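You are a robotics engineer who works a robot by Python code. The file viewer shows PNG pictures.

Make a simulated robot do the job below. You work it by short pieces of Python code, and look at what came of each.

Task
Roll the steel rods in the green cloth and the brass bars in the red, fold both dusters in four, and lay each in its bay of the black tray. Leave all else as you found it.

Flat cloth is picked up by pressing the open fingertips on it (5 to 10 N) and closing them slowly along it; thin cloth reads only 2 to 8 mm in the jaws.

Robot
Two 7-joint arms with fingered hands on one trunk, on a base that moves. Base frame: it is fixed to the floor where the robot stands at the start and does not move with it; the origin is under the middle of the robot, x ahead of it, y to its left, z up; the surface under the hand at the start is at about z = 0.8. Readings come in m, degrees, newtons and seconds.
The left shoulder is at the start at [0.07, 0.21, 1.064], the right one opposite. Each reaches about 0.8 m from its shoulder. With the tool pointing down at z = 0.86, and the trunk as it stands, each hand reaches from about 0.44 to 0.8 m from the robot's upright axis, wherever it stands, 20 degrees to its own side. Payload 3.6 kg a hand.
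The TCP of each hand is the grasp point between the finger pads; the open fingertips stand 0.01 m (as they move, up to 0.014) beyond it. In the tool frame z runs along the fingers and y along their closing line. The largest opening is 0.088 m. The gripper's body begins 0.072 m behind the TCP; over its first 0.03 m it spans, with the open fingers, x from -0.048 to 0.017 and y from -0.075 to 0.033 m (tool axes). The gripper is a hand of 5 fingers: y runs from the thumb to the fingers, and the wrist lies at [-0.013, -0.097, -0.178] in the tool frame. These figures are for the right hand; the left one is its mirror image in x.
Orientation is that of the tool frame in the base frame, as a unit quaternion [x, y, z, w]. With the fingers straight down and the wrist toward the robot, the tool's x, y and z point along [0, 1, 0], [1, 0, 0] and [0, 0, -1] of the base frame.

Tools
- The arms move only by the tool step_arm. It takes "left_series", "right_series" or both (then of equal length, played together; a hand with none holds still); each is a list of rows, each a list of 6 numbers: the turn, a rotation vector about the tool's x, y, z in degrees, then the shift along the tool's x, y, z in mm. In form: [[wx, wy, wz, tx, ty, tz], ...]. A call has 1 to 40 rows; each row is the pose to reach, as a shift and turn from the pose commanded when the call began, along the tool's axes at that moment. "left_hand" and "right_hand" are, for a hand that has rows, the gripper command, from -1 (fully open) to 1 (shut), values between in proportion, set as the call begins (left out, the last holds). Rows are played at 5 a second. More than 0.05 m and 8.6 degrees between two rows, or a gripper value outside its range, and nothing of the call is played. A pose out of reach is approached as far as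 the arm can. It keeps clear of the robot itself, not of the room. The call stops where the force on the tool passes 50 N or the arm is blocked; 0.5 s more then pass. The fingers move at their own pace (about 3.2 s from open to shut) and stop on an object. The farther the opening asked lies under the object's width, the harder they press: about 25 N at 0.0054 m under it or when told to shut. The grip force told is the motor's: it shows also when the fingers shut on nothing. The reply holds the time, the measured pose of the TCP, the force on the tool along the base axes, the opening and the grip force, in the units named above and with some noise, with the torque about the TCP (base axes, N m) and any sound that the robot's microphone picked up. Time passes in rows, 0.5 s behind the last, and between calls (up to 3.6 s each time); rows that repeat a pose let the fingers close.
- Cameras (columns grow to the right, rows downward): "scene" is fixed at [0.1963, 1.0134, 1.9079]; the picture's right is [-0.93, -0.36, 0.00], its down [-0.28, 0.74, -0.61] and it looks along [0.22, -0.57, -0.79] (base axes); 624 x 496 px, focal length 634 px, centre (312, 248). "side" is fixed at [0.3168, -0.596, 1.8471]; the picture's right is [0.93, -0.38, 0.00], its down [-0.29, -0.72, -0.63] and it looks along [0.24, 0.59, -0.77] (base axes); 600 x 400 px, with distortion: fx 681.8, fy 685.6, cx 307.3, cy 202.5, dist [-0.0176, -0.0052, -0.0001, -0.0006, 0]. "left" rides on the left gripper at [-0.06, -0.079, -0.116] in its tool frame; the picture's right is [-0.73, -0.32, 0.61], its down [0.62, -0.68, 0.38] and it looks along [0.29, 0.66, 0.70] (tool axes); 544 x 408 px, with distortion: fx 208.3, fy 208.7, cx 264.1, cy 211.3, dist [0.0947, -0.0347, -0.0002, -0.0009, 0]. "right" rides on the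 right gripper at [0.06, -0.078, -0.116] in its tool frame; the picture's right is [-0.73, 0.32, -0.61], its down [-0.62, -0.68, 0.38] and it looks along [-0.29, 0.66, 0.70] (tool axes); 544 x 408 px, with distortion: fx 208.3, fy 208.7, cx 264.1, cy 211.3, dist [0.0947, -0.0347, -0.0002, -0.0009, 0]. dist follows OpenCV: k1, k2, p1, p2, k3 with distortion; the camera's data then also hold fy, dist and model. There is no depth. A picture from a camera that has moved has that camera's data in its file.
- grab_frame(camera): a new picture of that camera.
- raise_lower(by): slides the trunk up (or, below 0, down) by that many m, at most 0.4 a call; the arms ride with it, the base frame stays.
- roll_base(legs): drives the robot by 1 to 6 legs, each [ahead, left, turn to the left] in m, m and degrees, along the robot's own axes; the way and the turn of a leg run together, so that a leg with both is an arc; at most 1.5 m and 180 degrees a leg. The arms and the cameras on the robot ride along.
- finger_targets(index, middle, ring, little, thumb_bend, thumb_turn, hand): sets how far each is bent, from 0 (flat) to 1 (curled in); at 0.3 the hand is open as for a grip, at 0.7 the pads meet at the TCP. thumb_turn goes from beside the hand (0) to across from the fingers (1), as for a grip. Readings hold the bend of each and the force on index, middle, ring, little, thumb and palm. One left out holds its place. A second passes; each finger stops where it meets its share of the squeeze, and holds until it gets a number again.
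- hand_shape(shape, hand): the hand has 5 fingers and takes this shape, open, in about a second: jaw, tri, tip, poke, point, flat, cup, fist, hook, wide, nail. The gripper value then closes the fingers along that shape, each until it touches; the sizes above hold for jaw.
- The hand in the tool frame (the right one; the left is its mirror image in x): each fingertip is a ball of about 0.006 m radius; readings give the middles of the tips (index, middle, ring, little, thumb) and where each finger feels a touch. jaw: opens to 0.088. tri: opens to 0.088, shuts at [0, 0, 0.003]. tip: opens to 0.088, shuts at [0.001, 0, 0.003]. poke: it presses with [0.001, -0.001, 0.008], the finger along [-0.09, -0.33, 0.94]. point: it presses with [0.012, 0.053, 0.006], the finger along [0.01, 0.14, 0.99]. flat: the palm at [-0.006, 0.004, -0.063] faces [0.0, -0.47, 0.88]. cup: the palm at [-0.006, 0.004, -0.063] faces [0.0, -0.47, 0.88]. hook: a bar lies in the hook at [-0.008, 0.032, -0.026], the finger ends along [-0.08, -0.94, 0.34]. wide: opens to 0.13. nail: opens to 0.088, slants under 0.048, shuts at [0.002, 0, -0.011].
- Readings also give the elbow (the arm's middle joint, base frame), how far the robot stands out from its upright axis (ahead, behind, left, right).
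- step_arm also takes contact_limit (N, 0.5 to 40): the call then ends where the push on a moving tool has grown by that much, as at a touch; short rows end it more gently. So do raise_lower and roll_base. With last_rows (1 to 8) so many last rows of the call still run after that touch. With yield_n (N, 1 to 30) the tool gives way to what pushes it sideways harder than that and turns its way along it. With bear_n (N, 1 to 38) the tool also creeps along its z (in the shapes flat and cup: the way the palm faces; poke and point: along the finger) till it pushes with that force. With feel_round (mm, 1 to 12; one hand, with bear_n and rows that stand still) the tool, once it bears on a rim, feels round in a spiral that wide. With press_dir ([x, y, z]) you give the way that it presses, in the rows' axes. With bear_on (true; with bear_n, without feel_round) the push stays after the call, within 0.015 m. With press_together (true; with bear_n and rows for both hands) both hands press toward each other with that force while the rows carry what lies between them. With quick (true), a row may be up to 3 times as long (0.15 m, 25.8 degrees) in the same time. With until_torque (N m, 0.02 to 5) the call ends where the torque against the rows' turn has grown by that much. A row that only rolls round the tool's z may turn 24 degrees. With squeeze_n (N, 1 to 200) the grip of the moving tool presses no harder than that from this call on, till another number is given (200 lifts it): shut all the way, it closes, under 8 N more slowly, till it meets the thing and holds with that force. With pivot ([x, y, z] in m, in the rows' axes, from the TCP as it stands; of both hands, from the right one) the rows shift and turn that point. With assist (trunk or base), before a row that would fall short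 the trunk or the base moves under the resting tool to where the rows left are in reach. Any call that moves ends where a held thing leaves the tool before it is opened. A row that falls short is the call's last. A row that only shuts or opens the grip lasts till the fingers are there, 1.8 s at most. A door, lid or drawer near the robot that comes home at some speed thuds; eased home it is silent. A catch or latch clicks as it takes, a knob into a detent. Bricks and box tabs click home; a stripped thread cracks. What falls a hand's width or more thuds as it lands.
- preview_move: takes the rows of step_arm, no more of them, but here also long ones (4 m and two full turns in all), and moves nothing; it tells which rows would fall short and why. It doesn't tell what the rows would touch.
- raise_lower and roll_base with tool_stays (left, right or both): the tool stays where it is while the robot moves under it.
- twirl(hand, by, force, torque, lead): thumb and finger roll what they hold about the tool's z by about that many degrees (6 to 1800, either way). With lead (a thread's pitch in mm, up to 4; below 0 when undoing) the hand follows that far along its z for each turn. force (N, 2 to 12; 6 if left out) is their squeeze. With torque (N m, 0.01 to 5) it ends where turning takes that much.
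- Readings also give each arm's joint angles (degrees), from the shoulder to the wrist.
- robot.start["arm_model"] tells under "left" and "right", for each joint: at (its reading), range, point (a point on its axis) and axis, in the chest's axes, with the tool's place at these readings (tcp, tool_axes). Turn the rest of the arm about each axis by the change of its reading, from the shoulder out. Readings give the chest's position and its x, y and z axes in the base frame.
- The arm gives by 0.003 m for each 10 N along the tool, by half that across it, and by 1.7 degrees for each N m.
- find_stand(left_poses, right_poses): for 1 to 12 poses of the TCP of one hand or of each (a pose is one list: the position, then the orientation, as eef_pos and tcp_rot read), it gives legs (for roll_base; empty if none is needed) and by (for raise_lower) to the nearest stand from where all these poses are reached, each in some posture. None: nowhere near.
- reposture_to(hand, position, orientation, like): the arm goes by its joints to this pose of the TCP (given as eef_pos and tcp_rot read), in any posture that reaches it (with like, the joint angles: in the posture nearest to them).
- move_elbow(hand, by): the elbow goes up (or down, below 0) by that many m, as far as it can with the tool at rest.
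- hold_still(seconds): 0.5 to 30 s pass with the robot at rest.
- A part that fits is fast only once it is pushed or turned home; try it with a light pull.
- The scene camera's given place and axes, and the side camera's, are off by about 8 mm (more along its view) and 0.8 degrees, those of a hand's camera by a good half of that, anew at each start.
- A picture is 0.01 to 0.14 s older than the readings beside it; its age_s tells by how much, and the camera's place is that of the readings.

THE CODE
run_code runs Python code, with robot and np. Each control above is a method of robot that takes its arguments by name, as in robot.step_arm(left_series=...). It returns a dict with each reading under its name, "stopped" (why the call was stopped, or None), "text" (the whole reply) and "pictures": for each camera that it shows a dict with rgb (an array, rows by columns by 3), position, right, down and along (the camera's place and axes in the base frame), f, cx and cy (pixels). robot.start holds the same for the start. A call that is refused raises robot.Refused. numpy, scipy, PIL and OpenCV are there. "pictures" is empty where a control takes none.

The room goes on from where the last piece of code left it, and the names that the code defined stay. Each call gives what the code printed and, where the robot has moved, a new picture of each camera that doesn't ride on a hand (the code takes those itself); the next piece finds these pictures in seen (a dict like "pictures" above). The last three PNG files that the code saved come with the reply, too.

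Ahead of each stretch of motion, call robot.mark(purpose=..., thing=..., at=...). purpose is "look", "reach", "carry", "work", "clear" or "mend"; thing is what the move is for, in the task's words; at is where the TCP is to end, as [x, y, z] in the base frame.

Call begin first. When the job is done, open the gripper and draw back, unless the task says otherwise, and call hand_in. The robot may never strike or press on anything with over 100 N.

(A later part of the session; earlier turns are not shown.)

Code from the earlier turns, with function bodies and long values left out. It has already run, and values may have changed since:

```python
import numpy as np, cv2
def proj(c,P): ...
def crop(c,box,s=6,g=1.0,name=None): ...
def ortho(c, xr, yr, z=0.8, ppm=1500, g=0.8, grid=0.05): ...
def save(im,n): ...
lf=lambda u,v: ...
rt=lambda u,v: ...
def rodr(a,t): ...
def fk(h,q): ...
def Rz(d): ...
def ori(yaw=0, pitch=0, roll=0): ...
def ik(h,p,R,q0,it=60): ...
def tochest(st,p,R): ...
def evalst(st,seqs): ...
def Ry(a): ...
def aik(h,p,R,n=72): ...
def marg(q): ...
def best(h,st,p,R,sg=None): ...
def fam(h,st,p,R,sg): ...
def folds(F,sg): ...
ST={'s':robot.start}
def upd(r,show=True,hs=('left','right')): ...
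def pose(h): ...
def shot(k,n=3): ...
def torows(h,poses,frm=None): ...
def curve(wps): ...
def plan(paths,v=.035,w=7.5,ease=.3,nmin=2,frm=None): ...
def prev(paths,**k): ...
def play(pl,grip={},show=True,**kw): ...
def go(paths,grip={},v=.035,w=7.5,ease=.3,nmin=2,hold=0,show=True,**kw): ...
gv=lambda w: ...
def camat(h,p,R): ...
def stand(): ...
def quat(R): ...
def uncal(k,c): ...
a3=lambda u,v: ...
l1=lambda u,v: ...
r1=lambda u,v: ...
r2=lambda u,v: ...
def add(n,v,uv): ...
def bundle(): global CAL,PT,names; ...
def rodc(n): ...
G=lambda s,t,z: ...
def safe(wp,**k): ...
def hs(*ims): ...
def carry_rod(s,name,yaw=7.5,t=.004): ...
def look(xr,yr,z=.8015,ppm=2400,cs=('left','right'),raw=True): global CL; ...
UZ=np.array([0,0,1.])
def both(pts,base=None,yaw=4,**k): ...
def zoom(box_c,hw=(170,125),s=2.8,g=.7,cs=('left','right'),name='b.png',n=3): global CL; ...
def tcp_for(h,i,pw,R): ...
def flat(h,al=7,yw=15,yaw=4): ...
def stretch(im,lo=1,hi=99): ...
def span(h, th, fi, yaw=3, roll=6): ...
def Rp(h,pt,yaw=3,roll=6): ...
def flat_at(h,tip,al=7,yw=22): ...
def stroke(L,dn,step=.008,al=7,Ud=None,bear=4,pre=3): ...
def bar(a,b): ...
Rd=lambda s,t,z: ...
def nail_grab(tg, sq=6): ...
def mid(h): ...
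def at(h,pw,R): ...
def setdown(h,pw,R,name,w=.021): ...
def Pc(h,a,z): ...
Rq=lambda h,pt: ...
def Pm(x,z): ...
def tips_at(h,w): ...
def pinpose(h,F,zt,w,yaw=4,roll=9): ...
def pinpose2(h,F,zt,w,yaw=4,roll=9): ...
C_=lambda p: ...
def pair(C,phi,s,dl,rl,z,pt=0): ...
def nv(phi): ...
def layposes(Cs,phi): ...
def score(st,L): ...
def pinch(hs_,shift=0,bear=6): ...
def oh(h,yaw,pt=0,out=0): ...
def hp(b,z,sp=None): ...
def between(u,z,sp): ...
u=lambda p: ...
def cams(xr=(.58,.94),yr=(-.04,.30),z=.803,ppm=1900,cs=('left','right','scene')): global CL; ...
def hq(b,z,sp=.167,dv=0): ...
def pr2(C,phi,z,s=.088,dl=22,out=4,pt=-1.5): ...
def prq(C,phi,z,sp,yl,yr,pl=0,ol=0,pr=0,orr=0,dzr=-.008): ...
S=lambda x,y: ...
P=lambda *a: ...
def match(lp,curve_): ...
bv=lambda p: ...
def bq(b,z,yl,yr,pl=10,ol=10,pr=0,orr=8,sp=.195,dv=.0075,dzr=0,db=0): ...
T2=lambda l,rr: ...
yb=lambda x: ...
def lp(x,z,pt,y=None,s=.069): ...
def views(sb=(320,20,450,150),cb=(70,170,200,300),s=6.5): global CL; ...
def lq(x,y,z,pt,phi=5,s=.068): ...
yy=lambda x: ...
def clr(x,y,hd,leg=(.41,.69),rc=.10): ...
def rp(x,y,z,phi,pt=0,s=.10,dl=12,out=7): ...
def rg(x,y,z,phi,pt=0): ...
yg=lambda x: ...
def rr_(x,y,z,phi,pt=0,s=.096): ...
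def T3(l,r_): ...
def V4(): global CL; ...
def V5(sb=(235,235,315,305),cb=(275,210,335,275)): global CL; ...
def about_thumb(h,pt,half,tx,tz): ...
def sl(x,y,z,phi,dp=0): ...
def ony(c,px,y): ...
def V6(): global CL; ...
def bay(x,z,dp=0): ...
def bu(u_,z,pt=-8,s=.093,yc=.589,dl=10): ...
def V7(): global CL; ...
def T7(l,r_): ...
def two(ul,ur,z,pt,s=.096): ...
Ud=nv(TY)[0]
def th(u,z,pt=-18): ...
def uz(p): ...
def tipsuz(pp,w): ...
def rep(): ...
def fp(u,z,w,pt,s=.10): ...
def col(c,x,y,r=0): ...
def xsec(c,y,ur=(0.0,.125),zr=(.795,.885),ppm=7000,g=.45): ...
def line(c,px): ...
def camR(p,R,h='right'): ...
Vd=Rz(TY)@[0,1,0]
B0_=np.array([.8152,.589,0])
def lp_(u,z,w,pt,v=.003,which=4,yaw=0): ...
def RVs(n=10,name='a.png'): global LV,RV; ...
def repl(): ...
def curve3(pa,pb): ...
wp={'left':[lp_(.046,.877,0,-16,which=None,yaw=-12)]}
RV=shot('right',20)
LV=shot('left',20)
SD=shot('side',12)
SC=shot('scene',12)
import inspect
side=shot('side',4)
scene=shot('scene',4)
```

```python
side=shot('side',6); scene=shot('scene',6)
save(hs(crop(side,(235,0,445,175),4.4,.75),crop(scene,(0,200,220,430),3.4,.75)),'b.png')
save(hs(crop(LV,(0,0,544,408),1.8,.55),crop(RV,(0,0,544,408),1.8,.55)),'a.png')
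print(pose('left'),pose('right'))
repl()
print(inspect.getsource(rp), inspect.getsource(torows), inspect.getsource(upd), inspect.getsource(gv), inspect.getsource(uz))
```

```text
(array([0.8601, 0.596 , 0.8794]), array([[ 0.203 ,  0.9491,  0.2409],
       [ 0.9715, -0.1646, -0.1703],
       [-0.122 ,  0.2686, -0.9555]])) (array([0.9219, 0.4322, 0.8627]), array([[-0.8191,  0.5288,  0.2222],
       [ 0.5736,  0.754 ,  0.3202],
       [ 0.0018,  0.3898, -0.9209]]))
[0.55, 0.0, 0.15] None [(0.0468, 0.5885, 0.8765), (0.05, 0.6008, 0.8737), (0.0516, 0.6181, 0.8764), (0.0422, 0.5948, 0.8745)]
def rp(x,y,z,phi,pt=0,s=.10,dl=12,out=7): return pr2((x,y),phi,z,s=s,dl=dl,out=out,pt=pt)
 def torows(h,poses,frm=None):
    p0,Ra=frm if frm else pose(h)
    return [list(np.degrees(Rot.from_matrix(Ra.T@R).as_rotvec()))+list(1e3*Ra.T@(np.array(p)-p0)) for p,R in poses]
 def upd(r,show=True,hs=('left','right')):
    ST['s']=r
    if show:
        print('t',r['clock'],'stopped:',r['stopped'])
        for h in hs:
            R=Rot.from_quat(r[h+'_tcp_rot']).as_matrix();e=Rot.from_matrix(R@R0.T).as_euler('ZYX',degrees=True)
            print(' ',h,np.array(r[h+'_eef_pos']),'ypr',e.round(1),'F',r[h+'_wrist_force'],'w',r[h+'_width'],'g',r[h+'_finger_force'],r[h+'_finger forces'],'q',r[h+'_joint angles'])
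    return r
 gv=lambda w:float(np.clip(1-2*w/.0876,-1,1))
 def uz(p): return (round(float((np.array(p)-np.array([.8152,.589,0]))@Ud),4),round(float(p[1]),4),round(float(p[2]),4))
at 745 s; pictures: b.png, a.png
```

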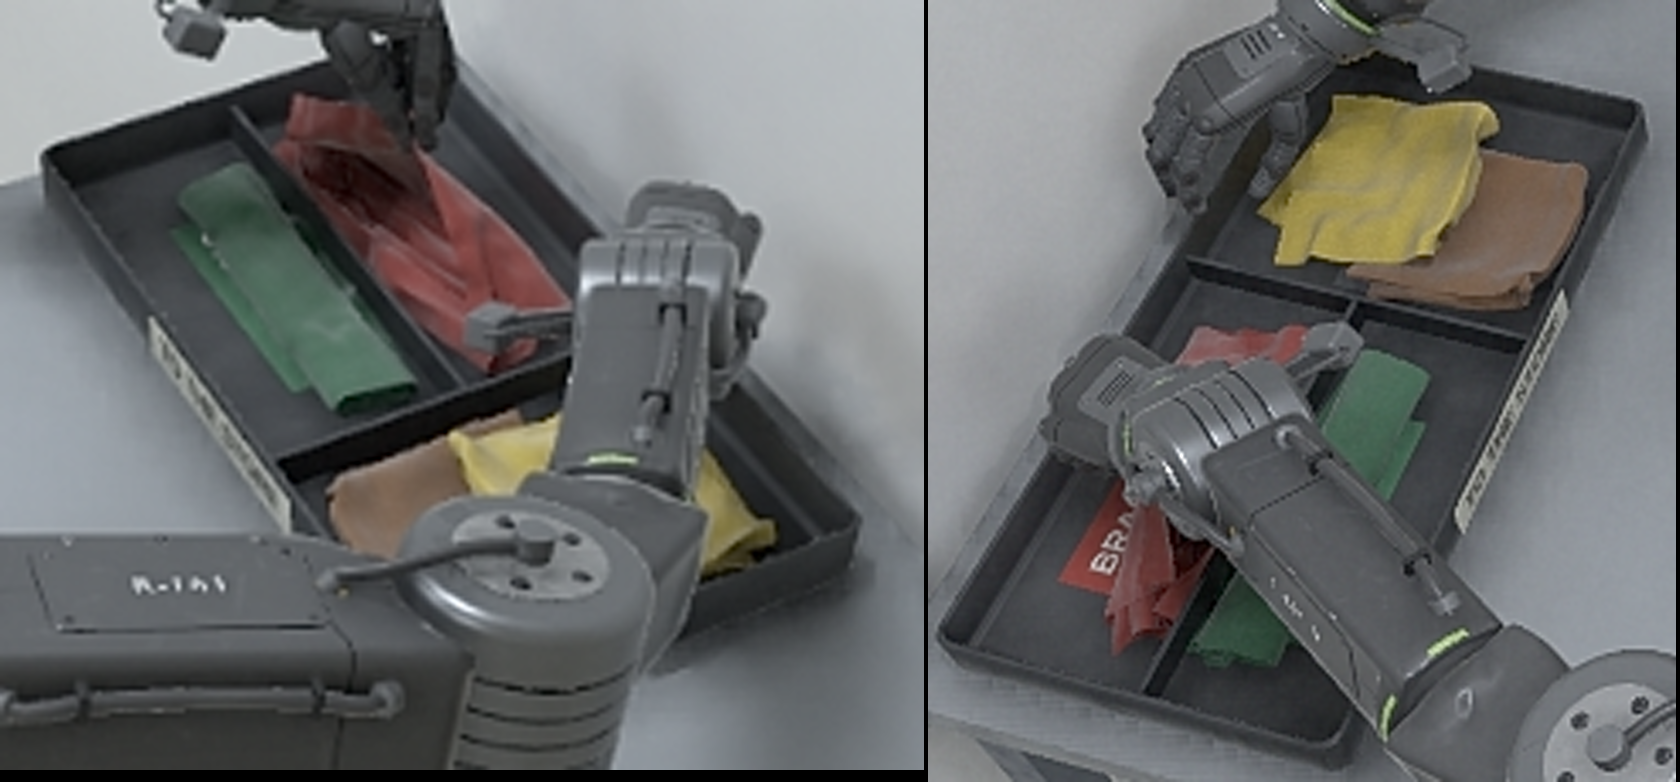

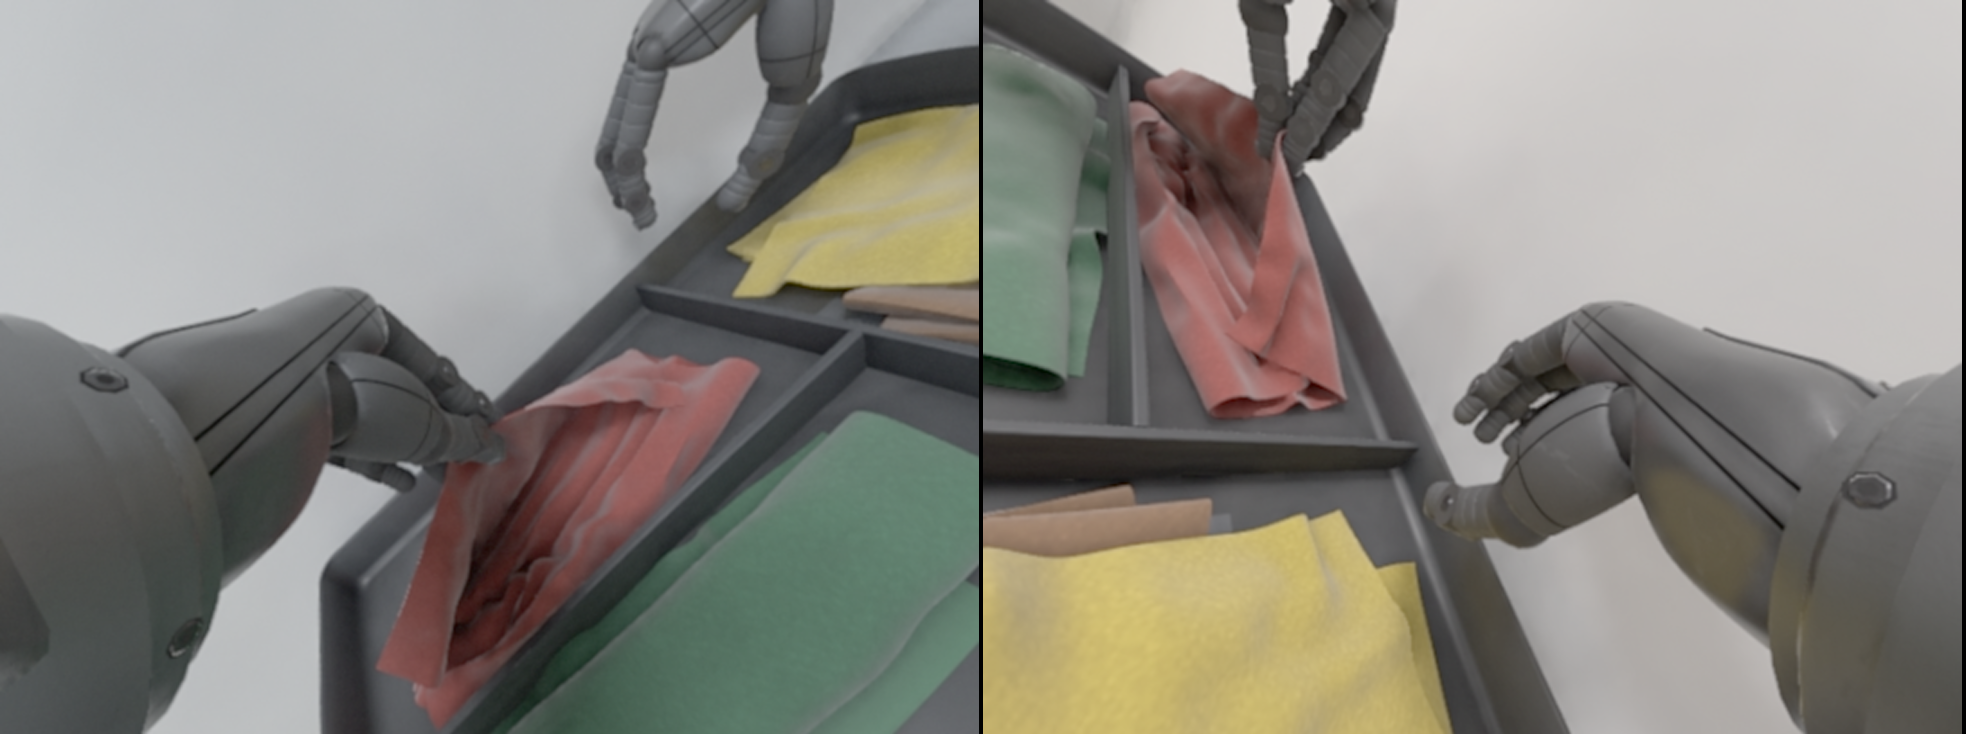

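```python
def top(c,z,ur=(-.02,.13),vr=(-.135,.14),ppm=4500,g=.5):
    H=int((ur[1]-ur[0])*ppm);W=int((vr[1]-vr[0])*ppm)
    U_,V_=np.meshgrid(ur[1]-(np.arange(H)+.5)/ppm,vr[1]-(np.arange(W)+.5)/ppm,indexing='ij')
    Pn=B0_+U_.reshape(-1,1)*Ud+V_.reshape(-1,1)*Vd+z*UZ
    uv=proj(c,Pn).astype(np.float32)
    im=cv2.remap(c['rgb'].astype(np.float32),uv[:,0].reshape(H,W),uv[:,1].reshape(H,W),cv2.INTER_CUBIC)
    im=np.ascontiguousarray((255*(np.clip(im,0,255)/255)**g).astype(np.uint8));ov=im.copy()
    for a in np.arange(np.ceil(ur[0]*50),ur[1]*50)/50:
        r=int((ur[1]-a)*ppm);cv2.line(ov,(0,r),(W,r),(255,255,255),1)
        for m in(ov,im):cv2.putText(m,f'{a*1000:.0f}',(2,r-2),0,.45,(0,255,255),1)
    for a in np.arange(np.ceil(vr[0]*25),vr[1]*25)/25:
        q=int((vr[1]-a)*ppm);cv2.line(ov,(q,0),(q,H),(255,255,255),1)
        for m in(ov,im):cv2.putText(m,f'{a*1000:.0f}',(q+2,12),0,.45,(0,255,255),1)
    return cv2.addWeighted(im,.8,ov,.2,0)
print(B0_,Ud,Vd)
save(np.vstack([top(LV,.818),top(RV,.818)]),'a.png')
save(hs(xsec(RV,-.10),crop(RV,(110,190,215,245),8,.45)),'b.png')
print(uz(LV['position']),uz(RV['position']))
```

```text
[0.8152 0.589  0.    ] [0.9957 0.0924 0.    ] [-0.0924  0.9957  0.    ]
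(-0.0813, 0.5712, 0.9798) (-0.0343, 0.3697, 0.939)
at 745 s; pictures: a.png, b.png
```

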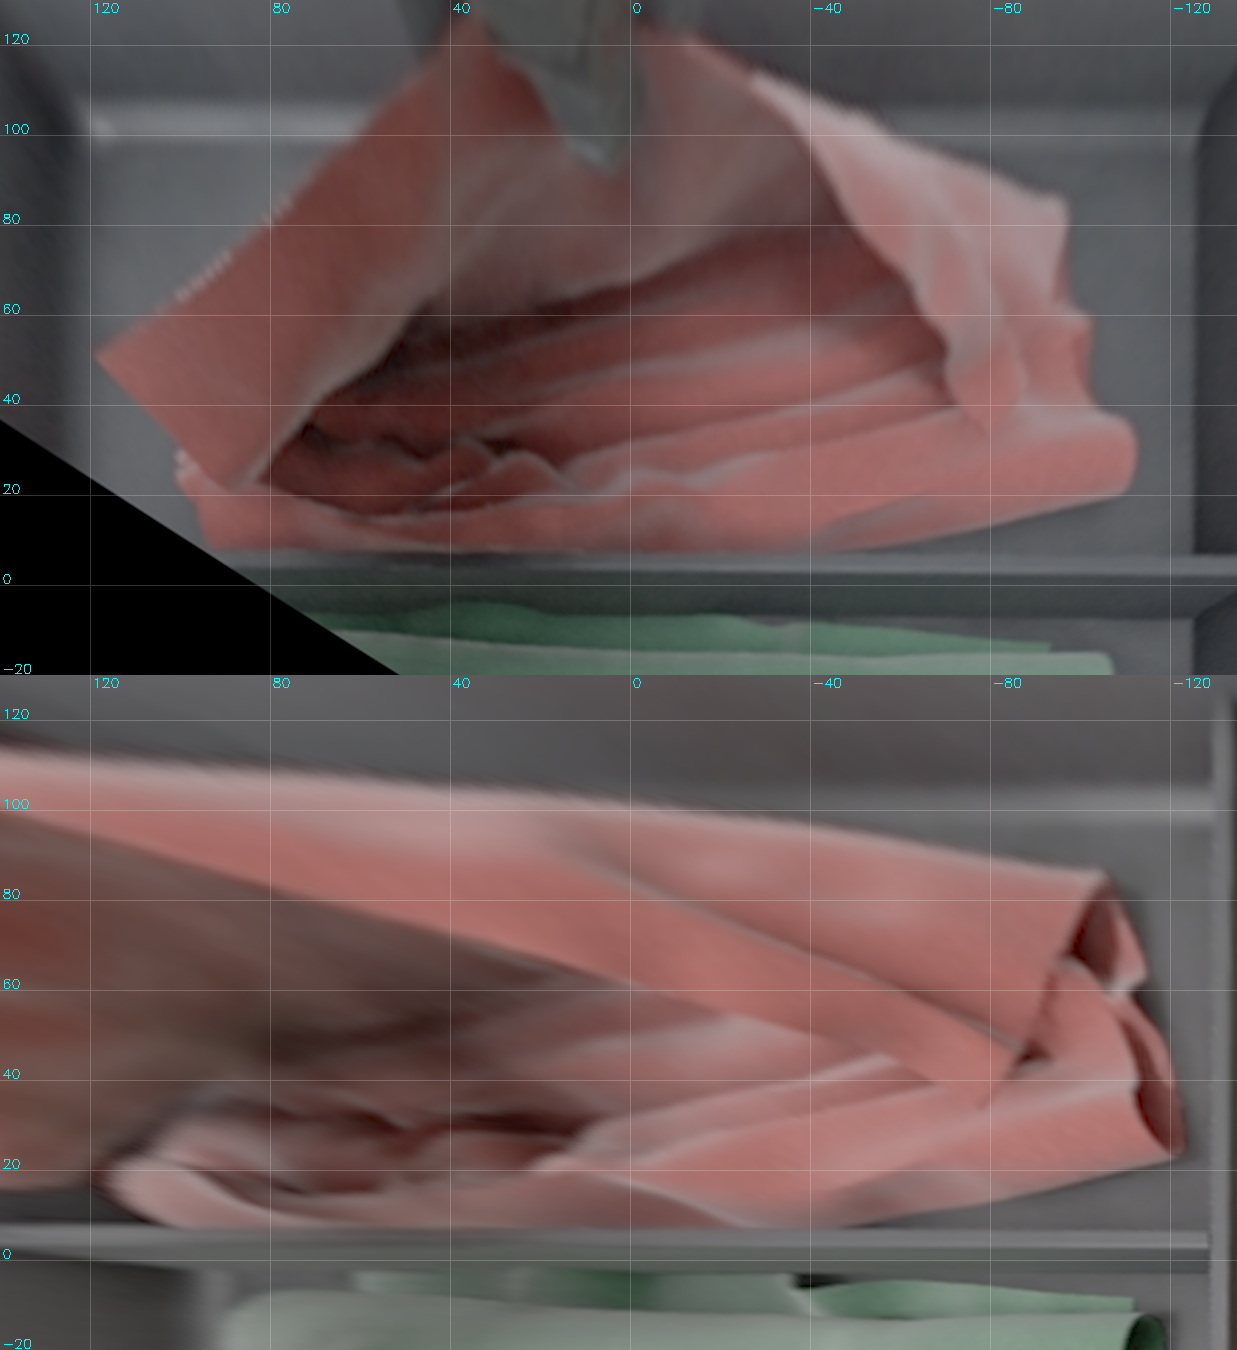

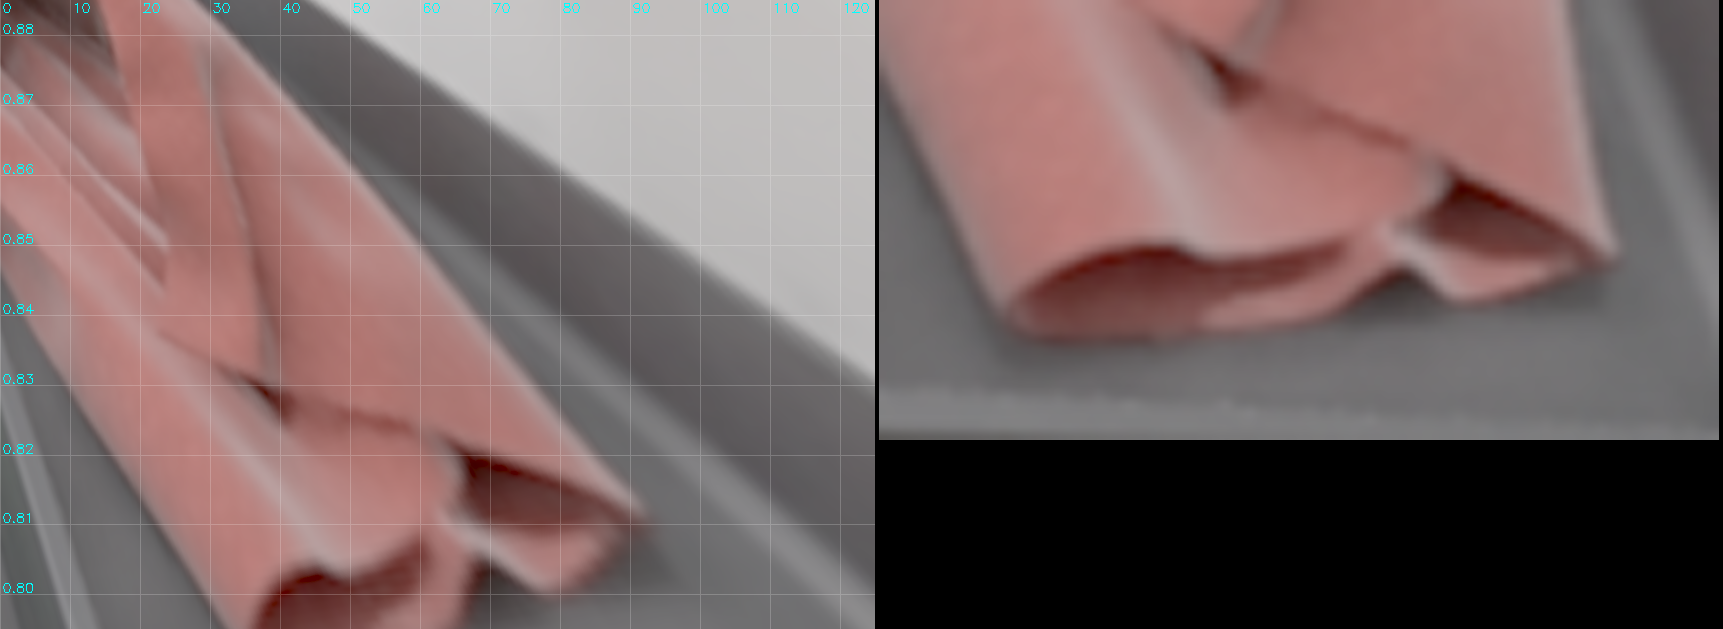

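```python
wp={'left':[lp_(.085,.876,0,-18,v=.006,which=None,yaw=-9),lp_(.118,.864,0,-21,v=.001,which=None,yaw=-5),lp_(.137,.861,0,-22,v=-.011,which=None,yaw=-3)]}
print(wp['left'][-1][0], (pose('left')[0]-B0_)@Vd)
if safe(wp,v=.012):
    robot.mark(purpose='mend',thing='red cloth with the brass bars',at=[float(x) for x in wp['left'][-1][0]])
    go(wp,v=.012,hold=2,contact_limit=7)
    repl()
    RV=shot('right',8);LV=shot('left',8)
    save(hs(crop(RV,(85,55,255,245),5,.45),crop(LV,(150,140,420,360),4.3,.45)),'a.png')
    save(np.vstack([top(LV,.818),top(RV,.818)]),'b.png')
```

```text
[0.9526 0.5907 0.861 ] 0.002822633510941471
t 750.7 stopped: None
  left [0.9525 0.59   0.8592] ypr [ -0.6 -22.   -7.7] F [0.1, 0.7, -0.2] w 0.0 g 17.9 [0.0, 0.1, 0.0, 0.1, 0.0, 0.1] q [75.2, 11.1, -85.2, 40.8, 68.3, -21.0, 20.5]
[-0.3, 0.53, -0.29] None [(0.1398, 0.5829, 0.8567), (0.1413, 0.5954, 0.8539), (0.1399, 0.6125, 0.8561), (0.1344, 0.5883, 0.854)]
at 751 s; pictures: scene, side, b.png
```

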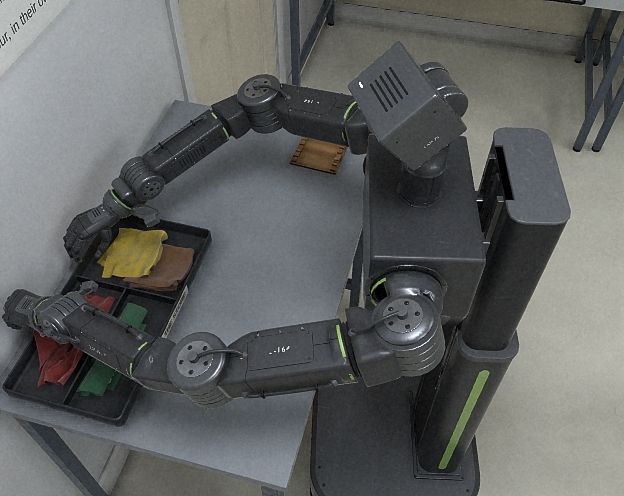

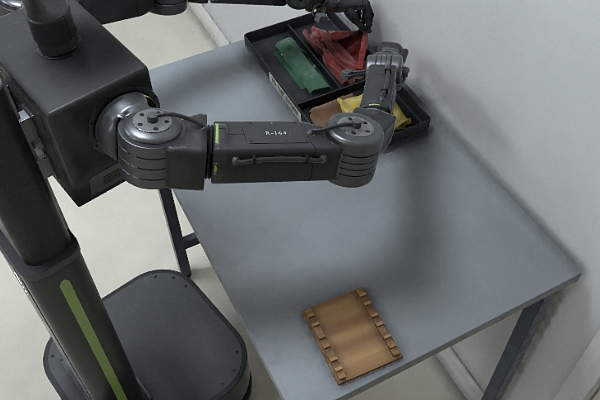

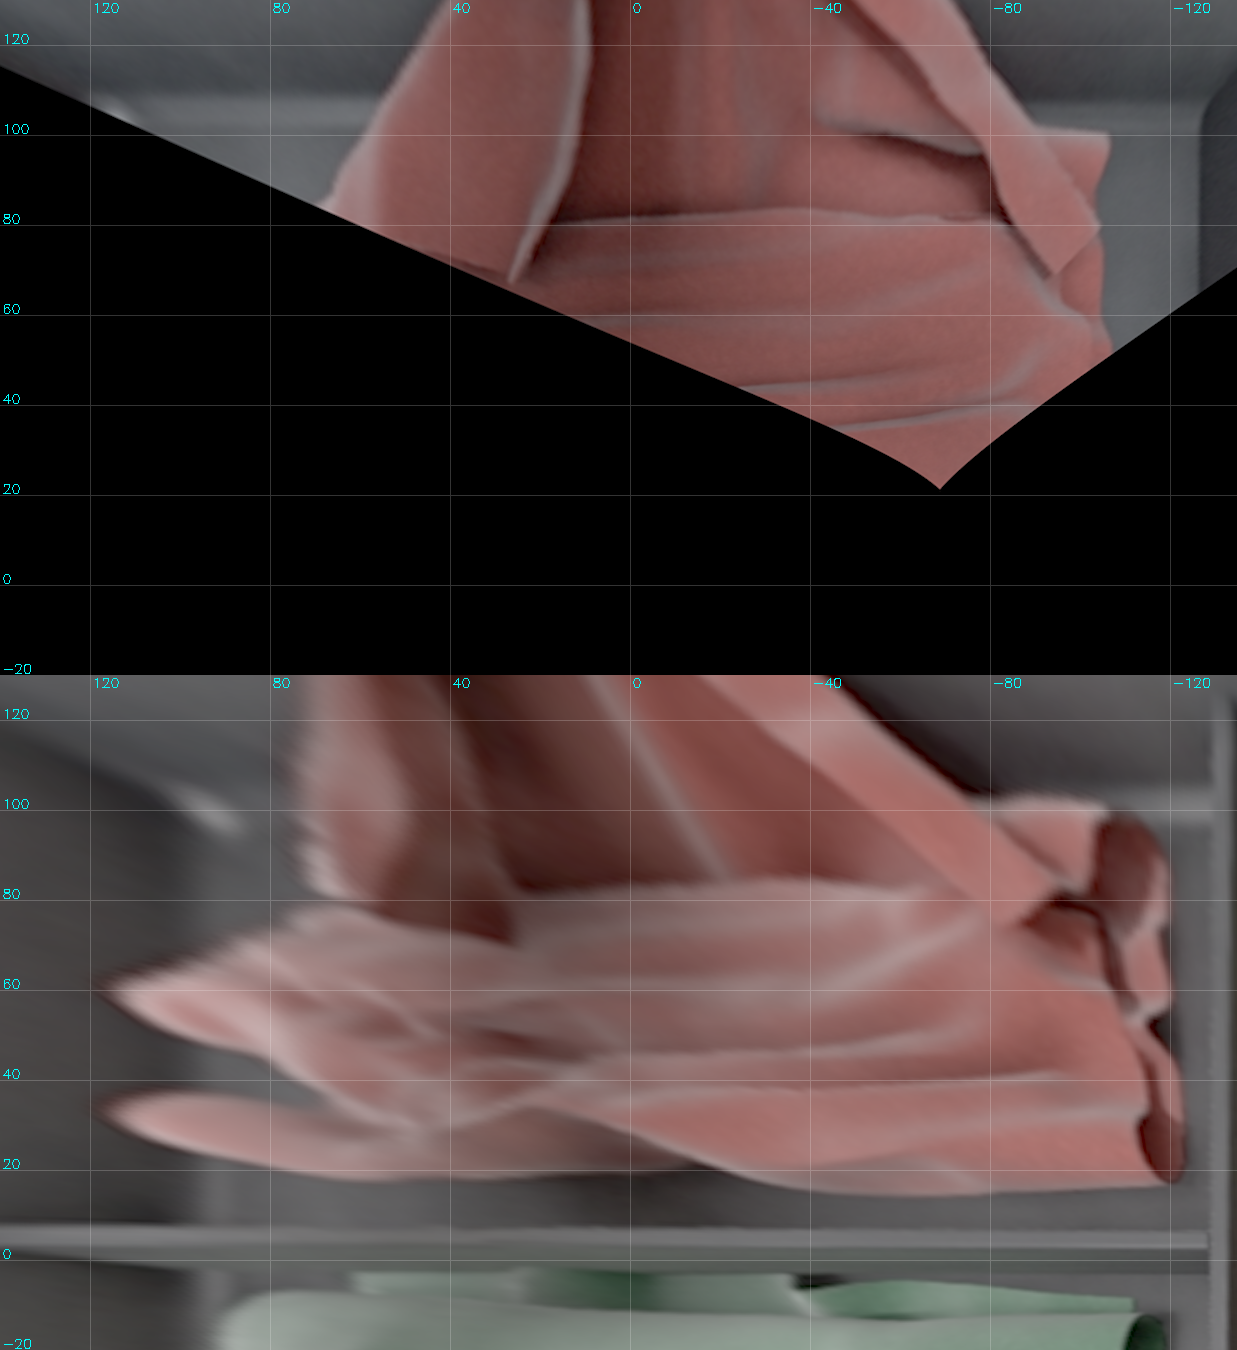

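View /a.png

```text
The path /a.png does not exist. Please provide a valid path.
```

```python
side=shot('side',8); scene=shot('scene',8)
save(hs(crop(RV,(85,55,255,245),5,.45),crop(LV,(190,190,480,408),3.6,.45)),'a.png')
save(hs(crop(side,(285,5,395,105),8,.65),crop(scene,(10,275,140,410),6,.65)),'b.png')
```

```text
at 751 s; pictures: a.png, b.png
```

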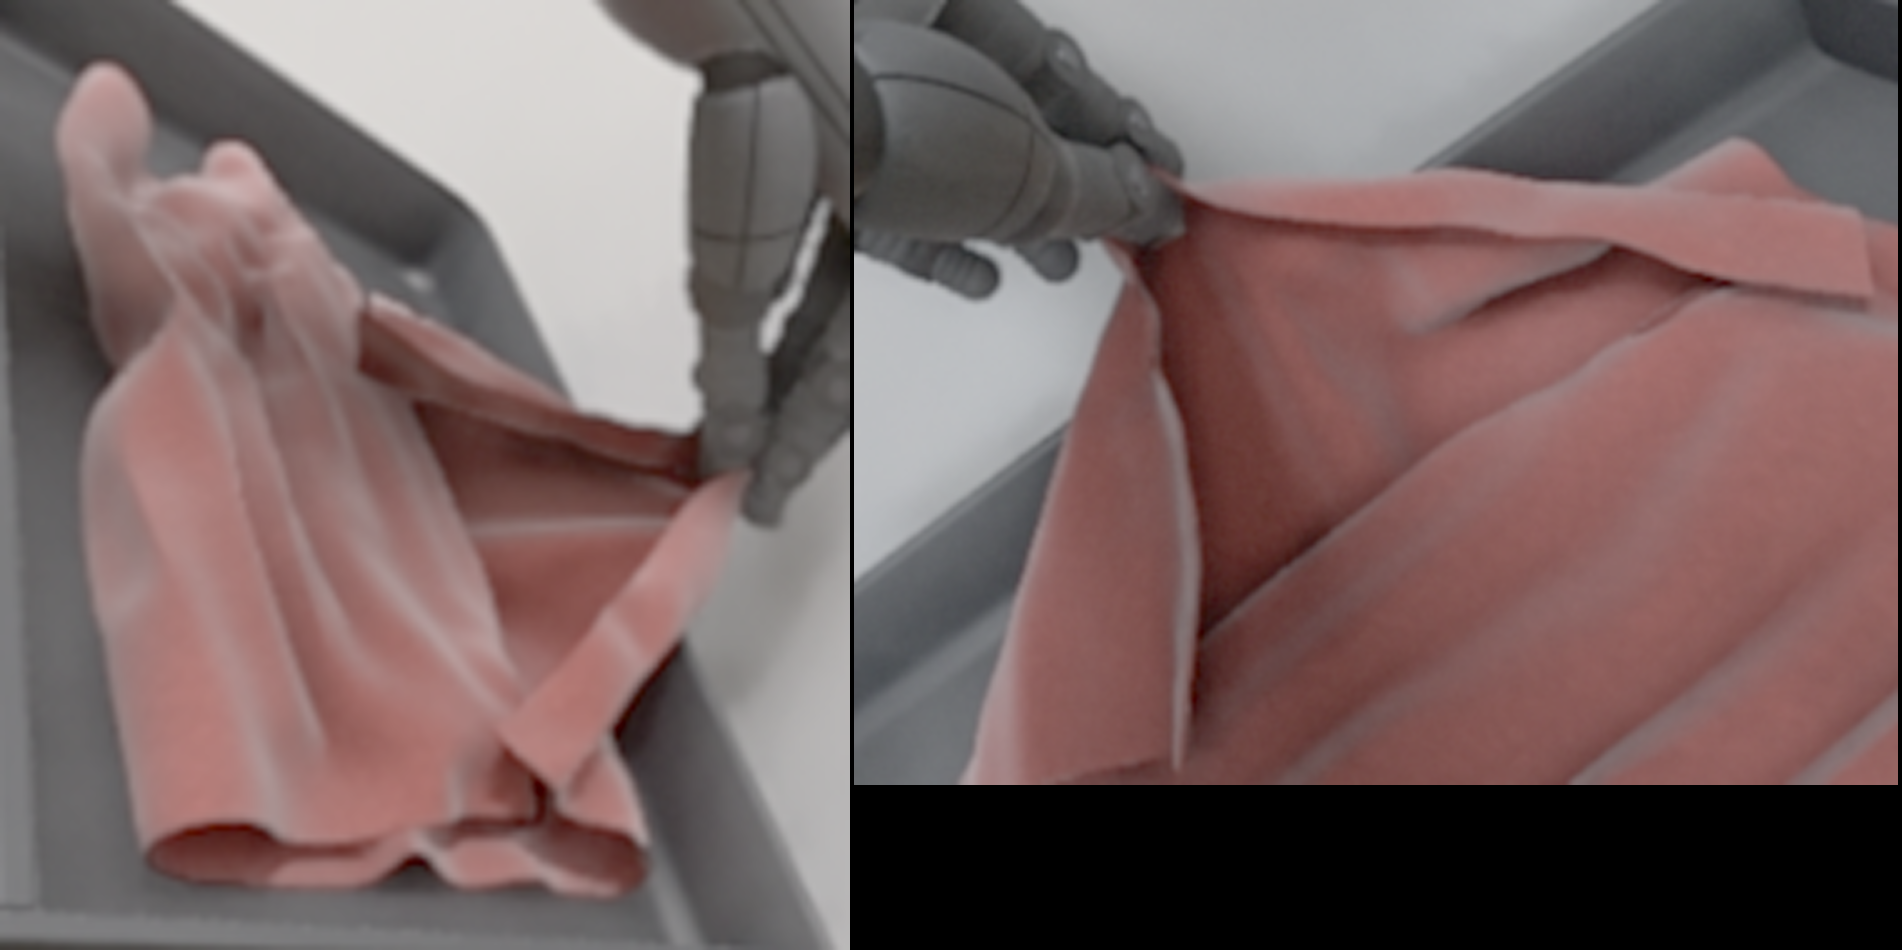

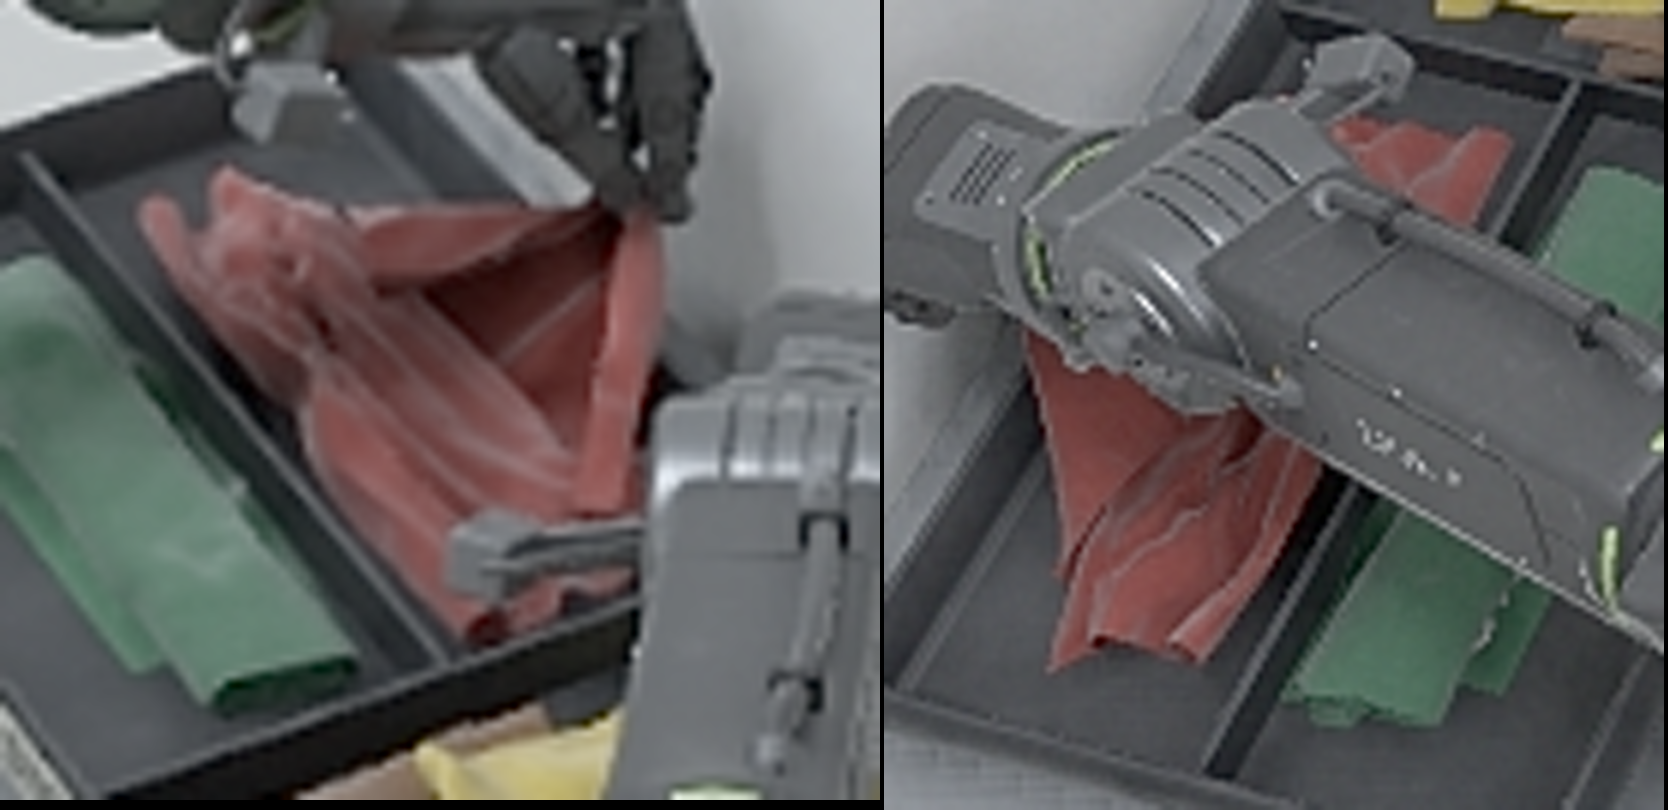

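```python
wp={'left':[lp_(.117,.873,0,-21,v=-.009,which=None,yaw=-3),lp_(.096,.886,0,-19,v=-.007,which=None,yaw=-2),lp_(.083,.901,0,-17,v=-.006,which=None,yaw=-1),lp_(.077,.912,0,-16,v=-.006,which=None,yaw=0)]}
if safe(wp,v=.009):
    robot.mark(purpose='work',thing='red cloth with the brass bars',at=[float(x) for x in wp['left'][-1][0]])
    go(wp,v=.009,hold=2,contact_limit=8)
    repl()
    RV=shot('right',8);LV=shot('left',8)
    save(hs(crop(RV,(85,55,255,245),5,.45),crop(LV,(170,190,420,408),4,.45)),'a.png')
    save(np.vstack([top(LV,.818),top(RV,.818)]),'b.png')
```

```text
t 755.7 stopped: None
  left [0.8926 0.5894 0.9122] ypr [  1.9 -15.9  -7.2] F [-0.3, 0.4, -1.8] w 0.0 g 17.8 [0.0, 0.1, 0.0, 0.0, 0.2, 0.0] q [81.0, 25.4, -86.4, 70.8, 53.7, -39.3, 45.2]
[0.13, 0.31, -1.51] None [(0.0801, 0.5825, 0.9093), (0.0808, 0.595, 0.9066), (0.0789, 0.6119, 0.9092), (0.0742, 0.5868, 0.907)]
at 756 s; pictures: scene, side, a.png, b.png
```

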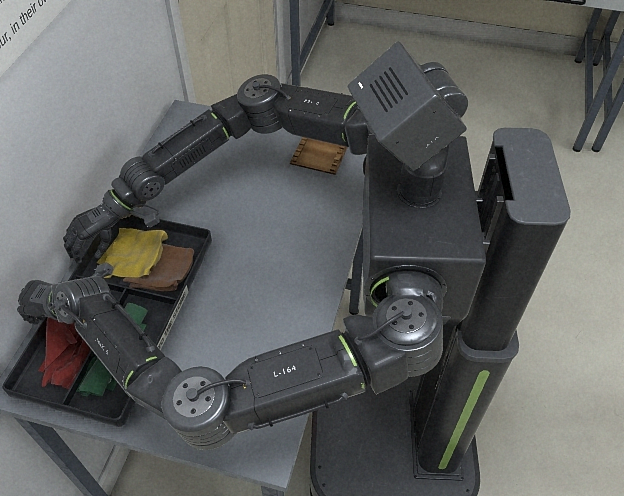

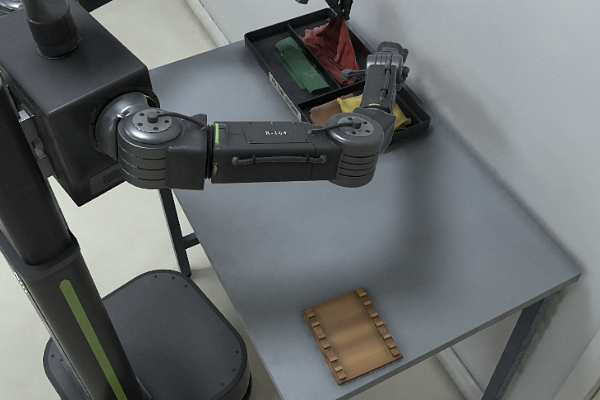

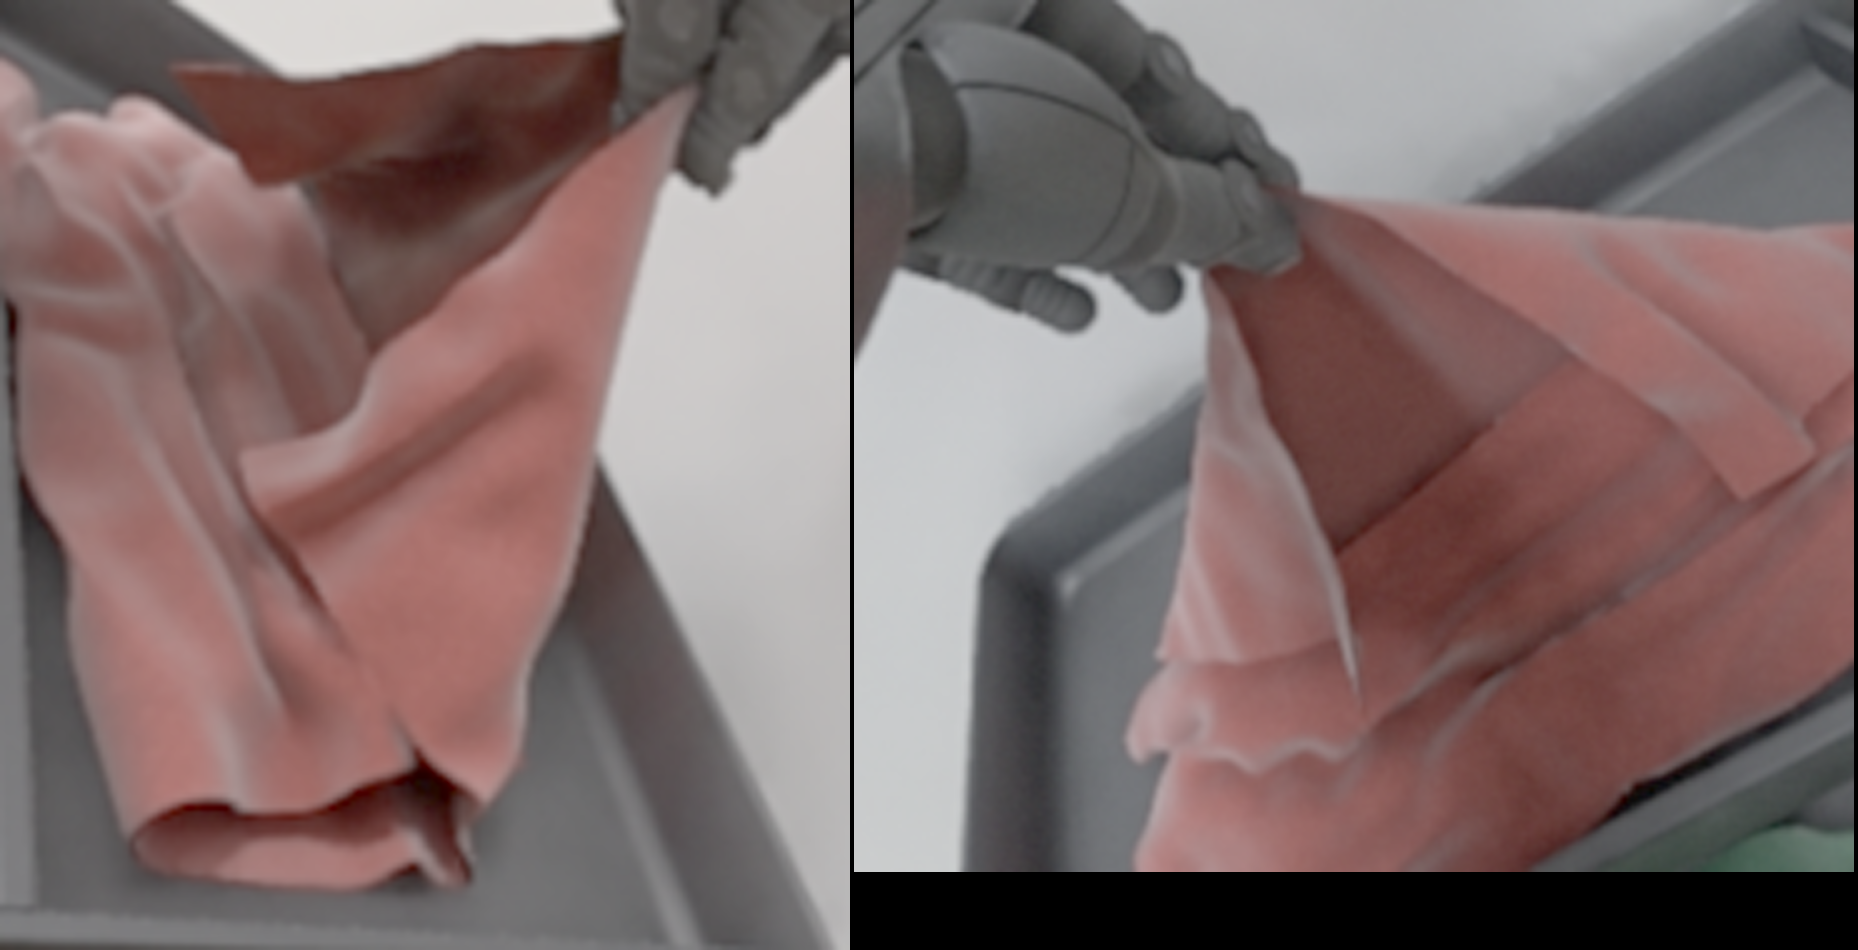

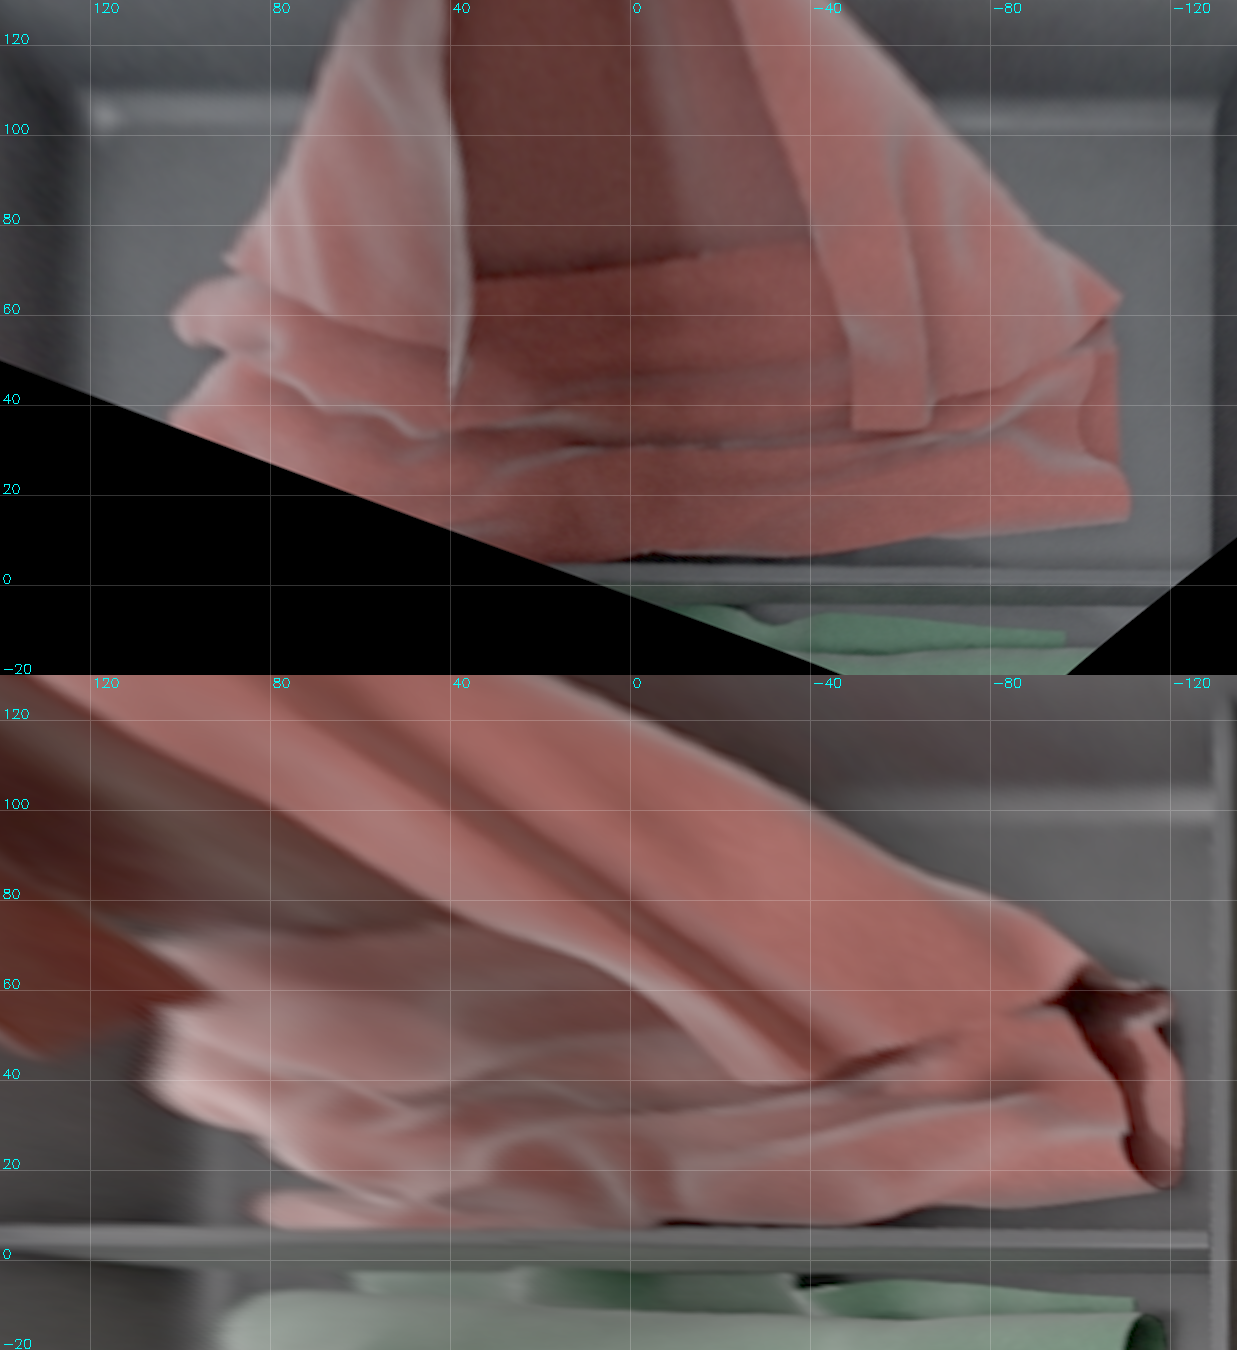

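```python
save(hs(crop(RV,(85,55,255,245),5,.45),crop(LV,(170,190,420,408),4,.45)),'a.png')
```

```text
at 756 s; pictures: a.png
```

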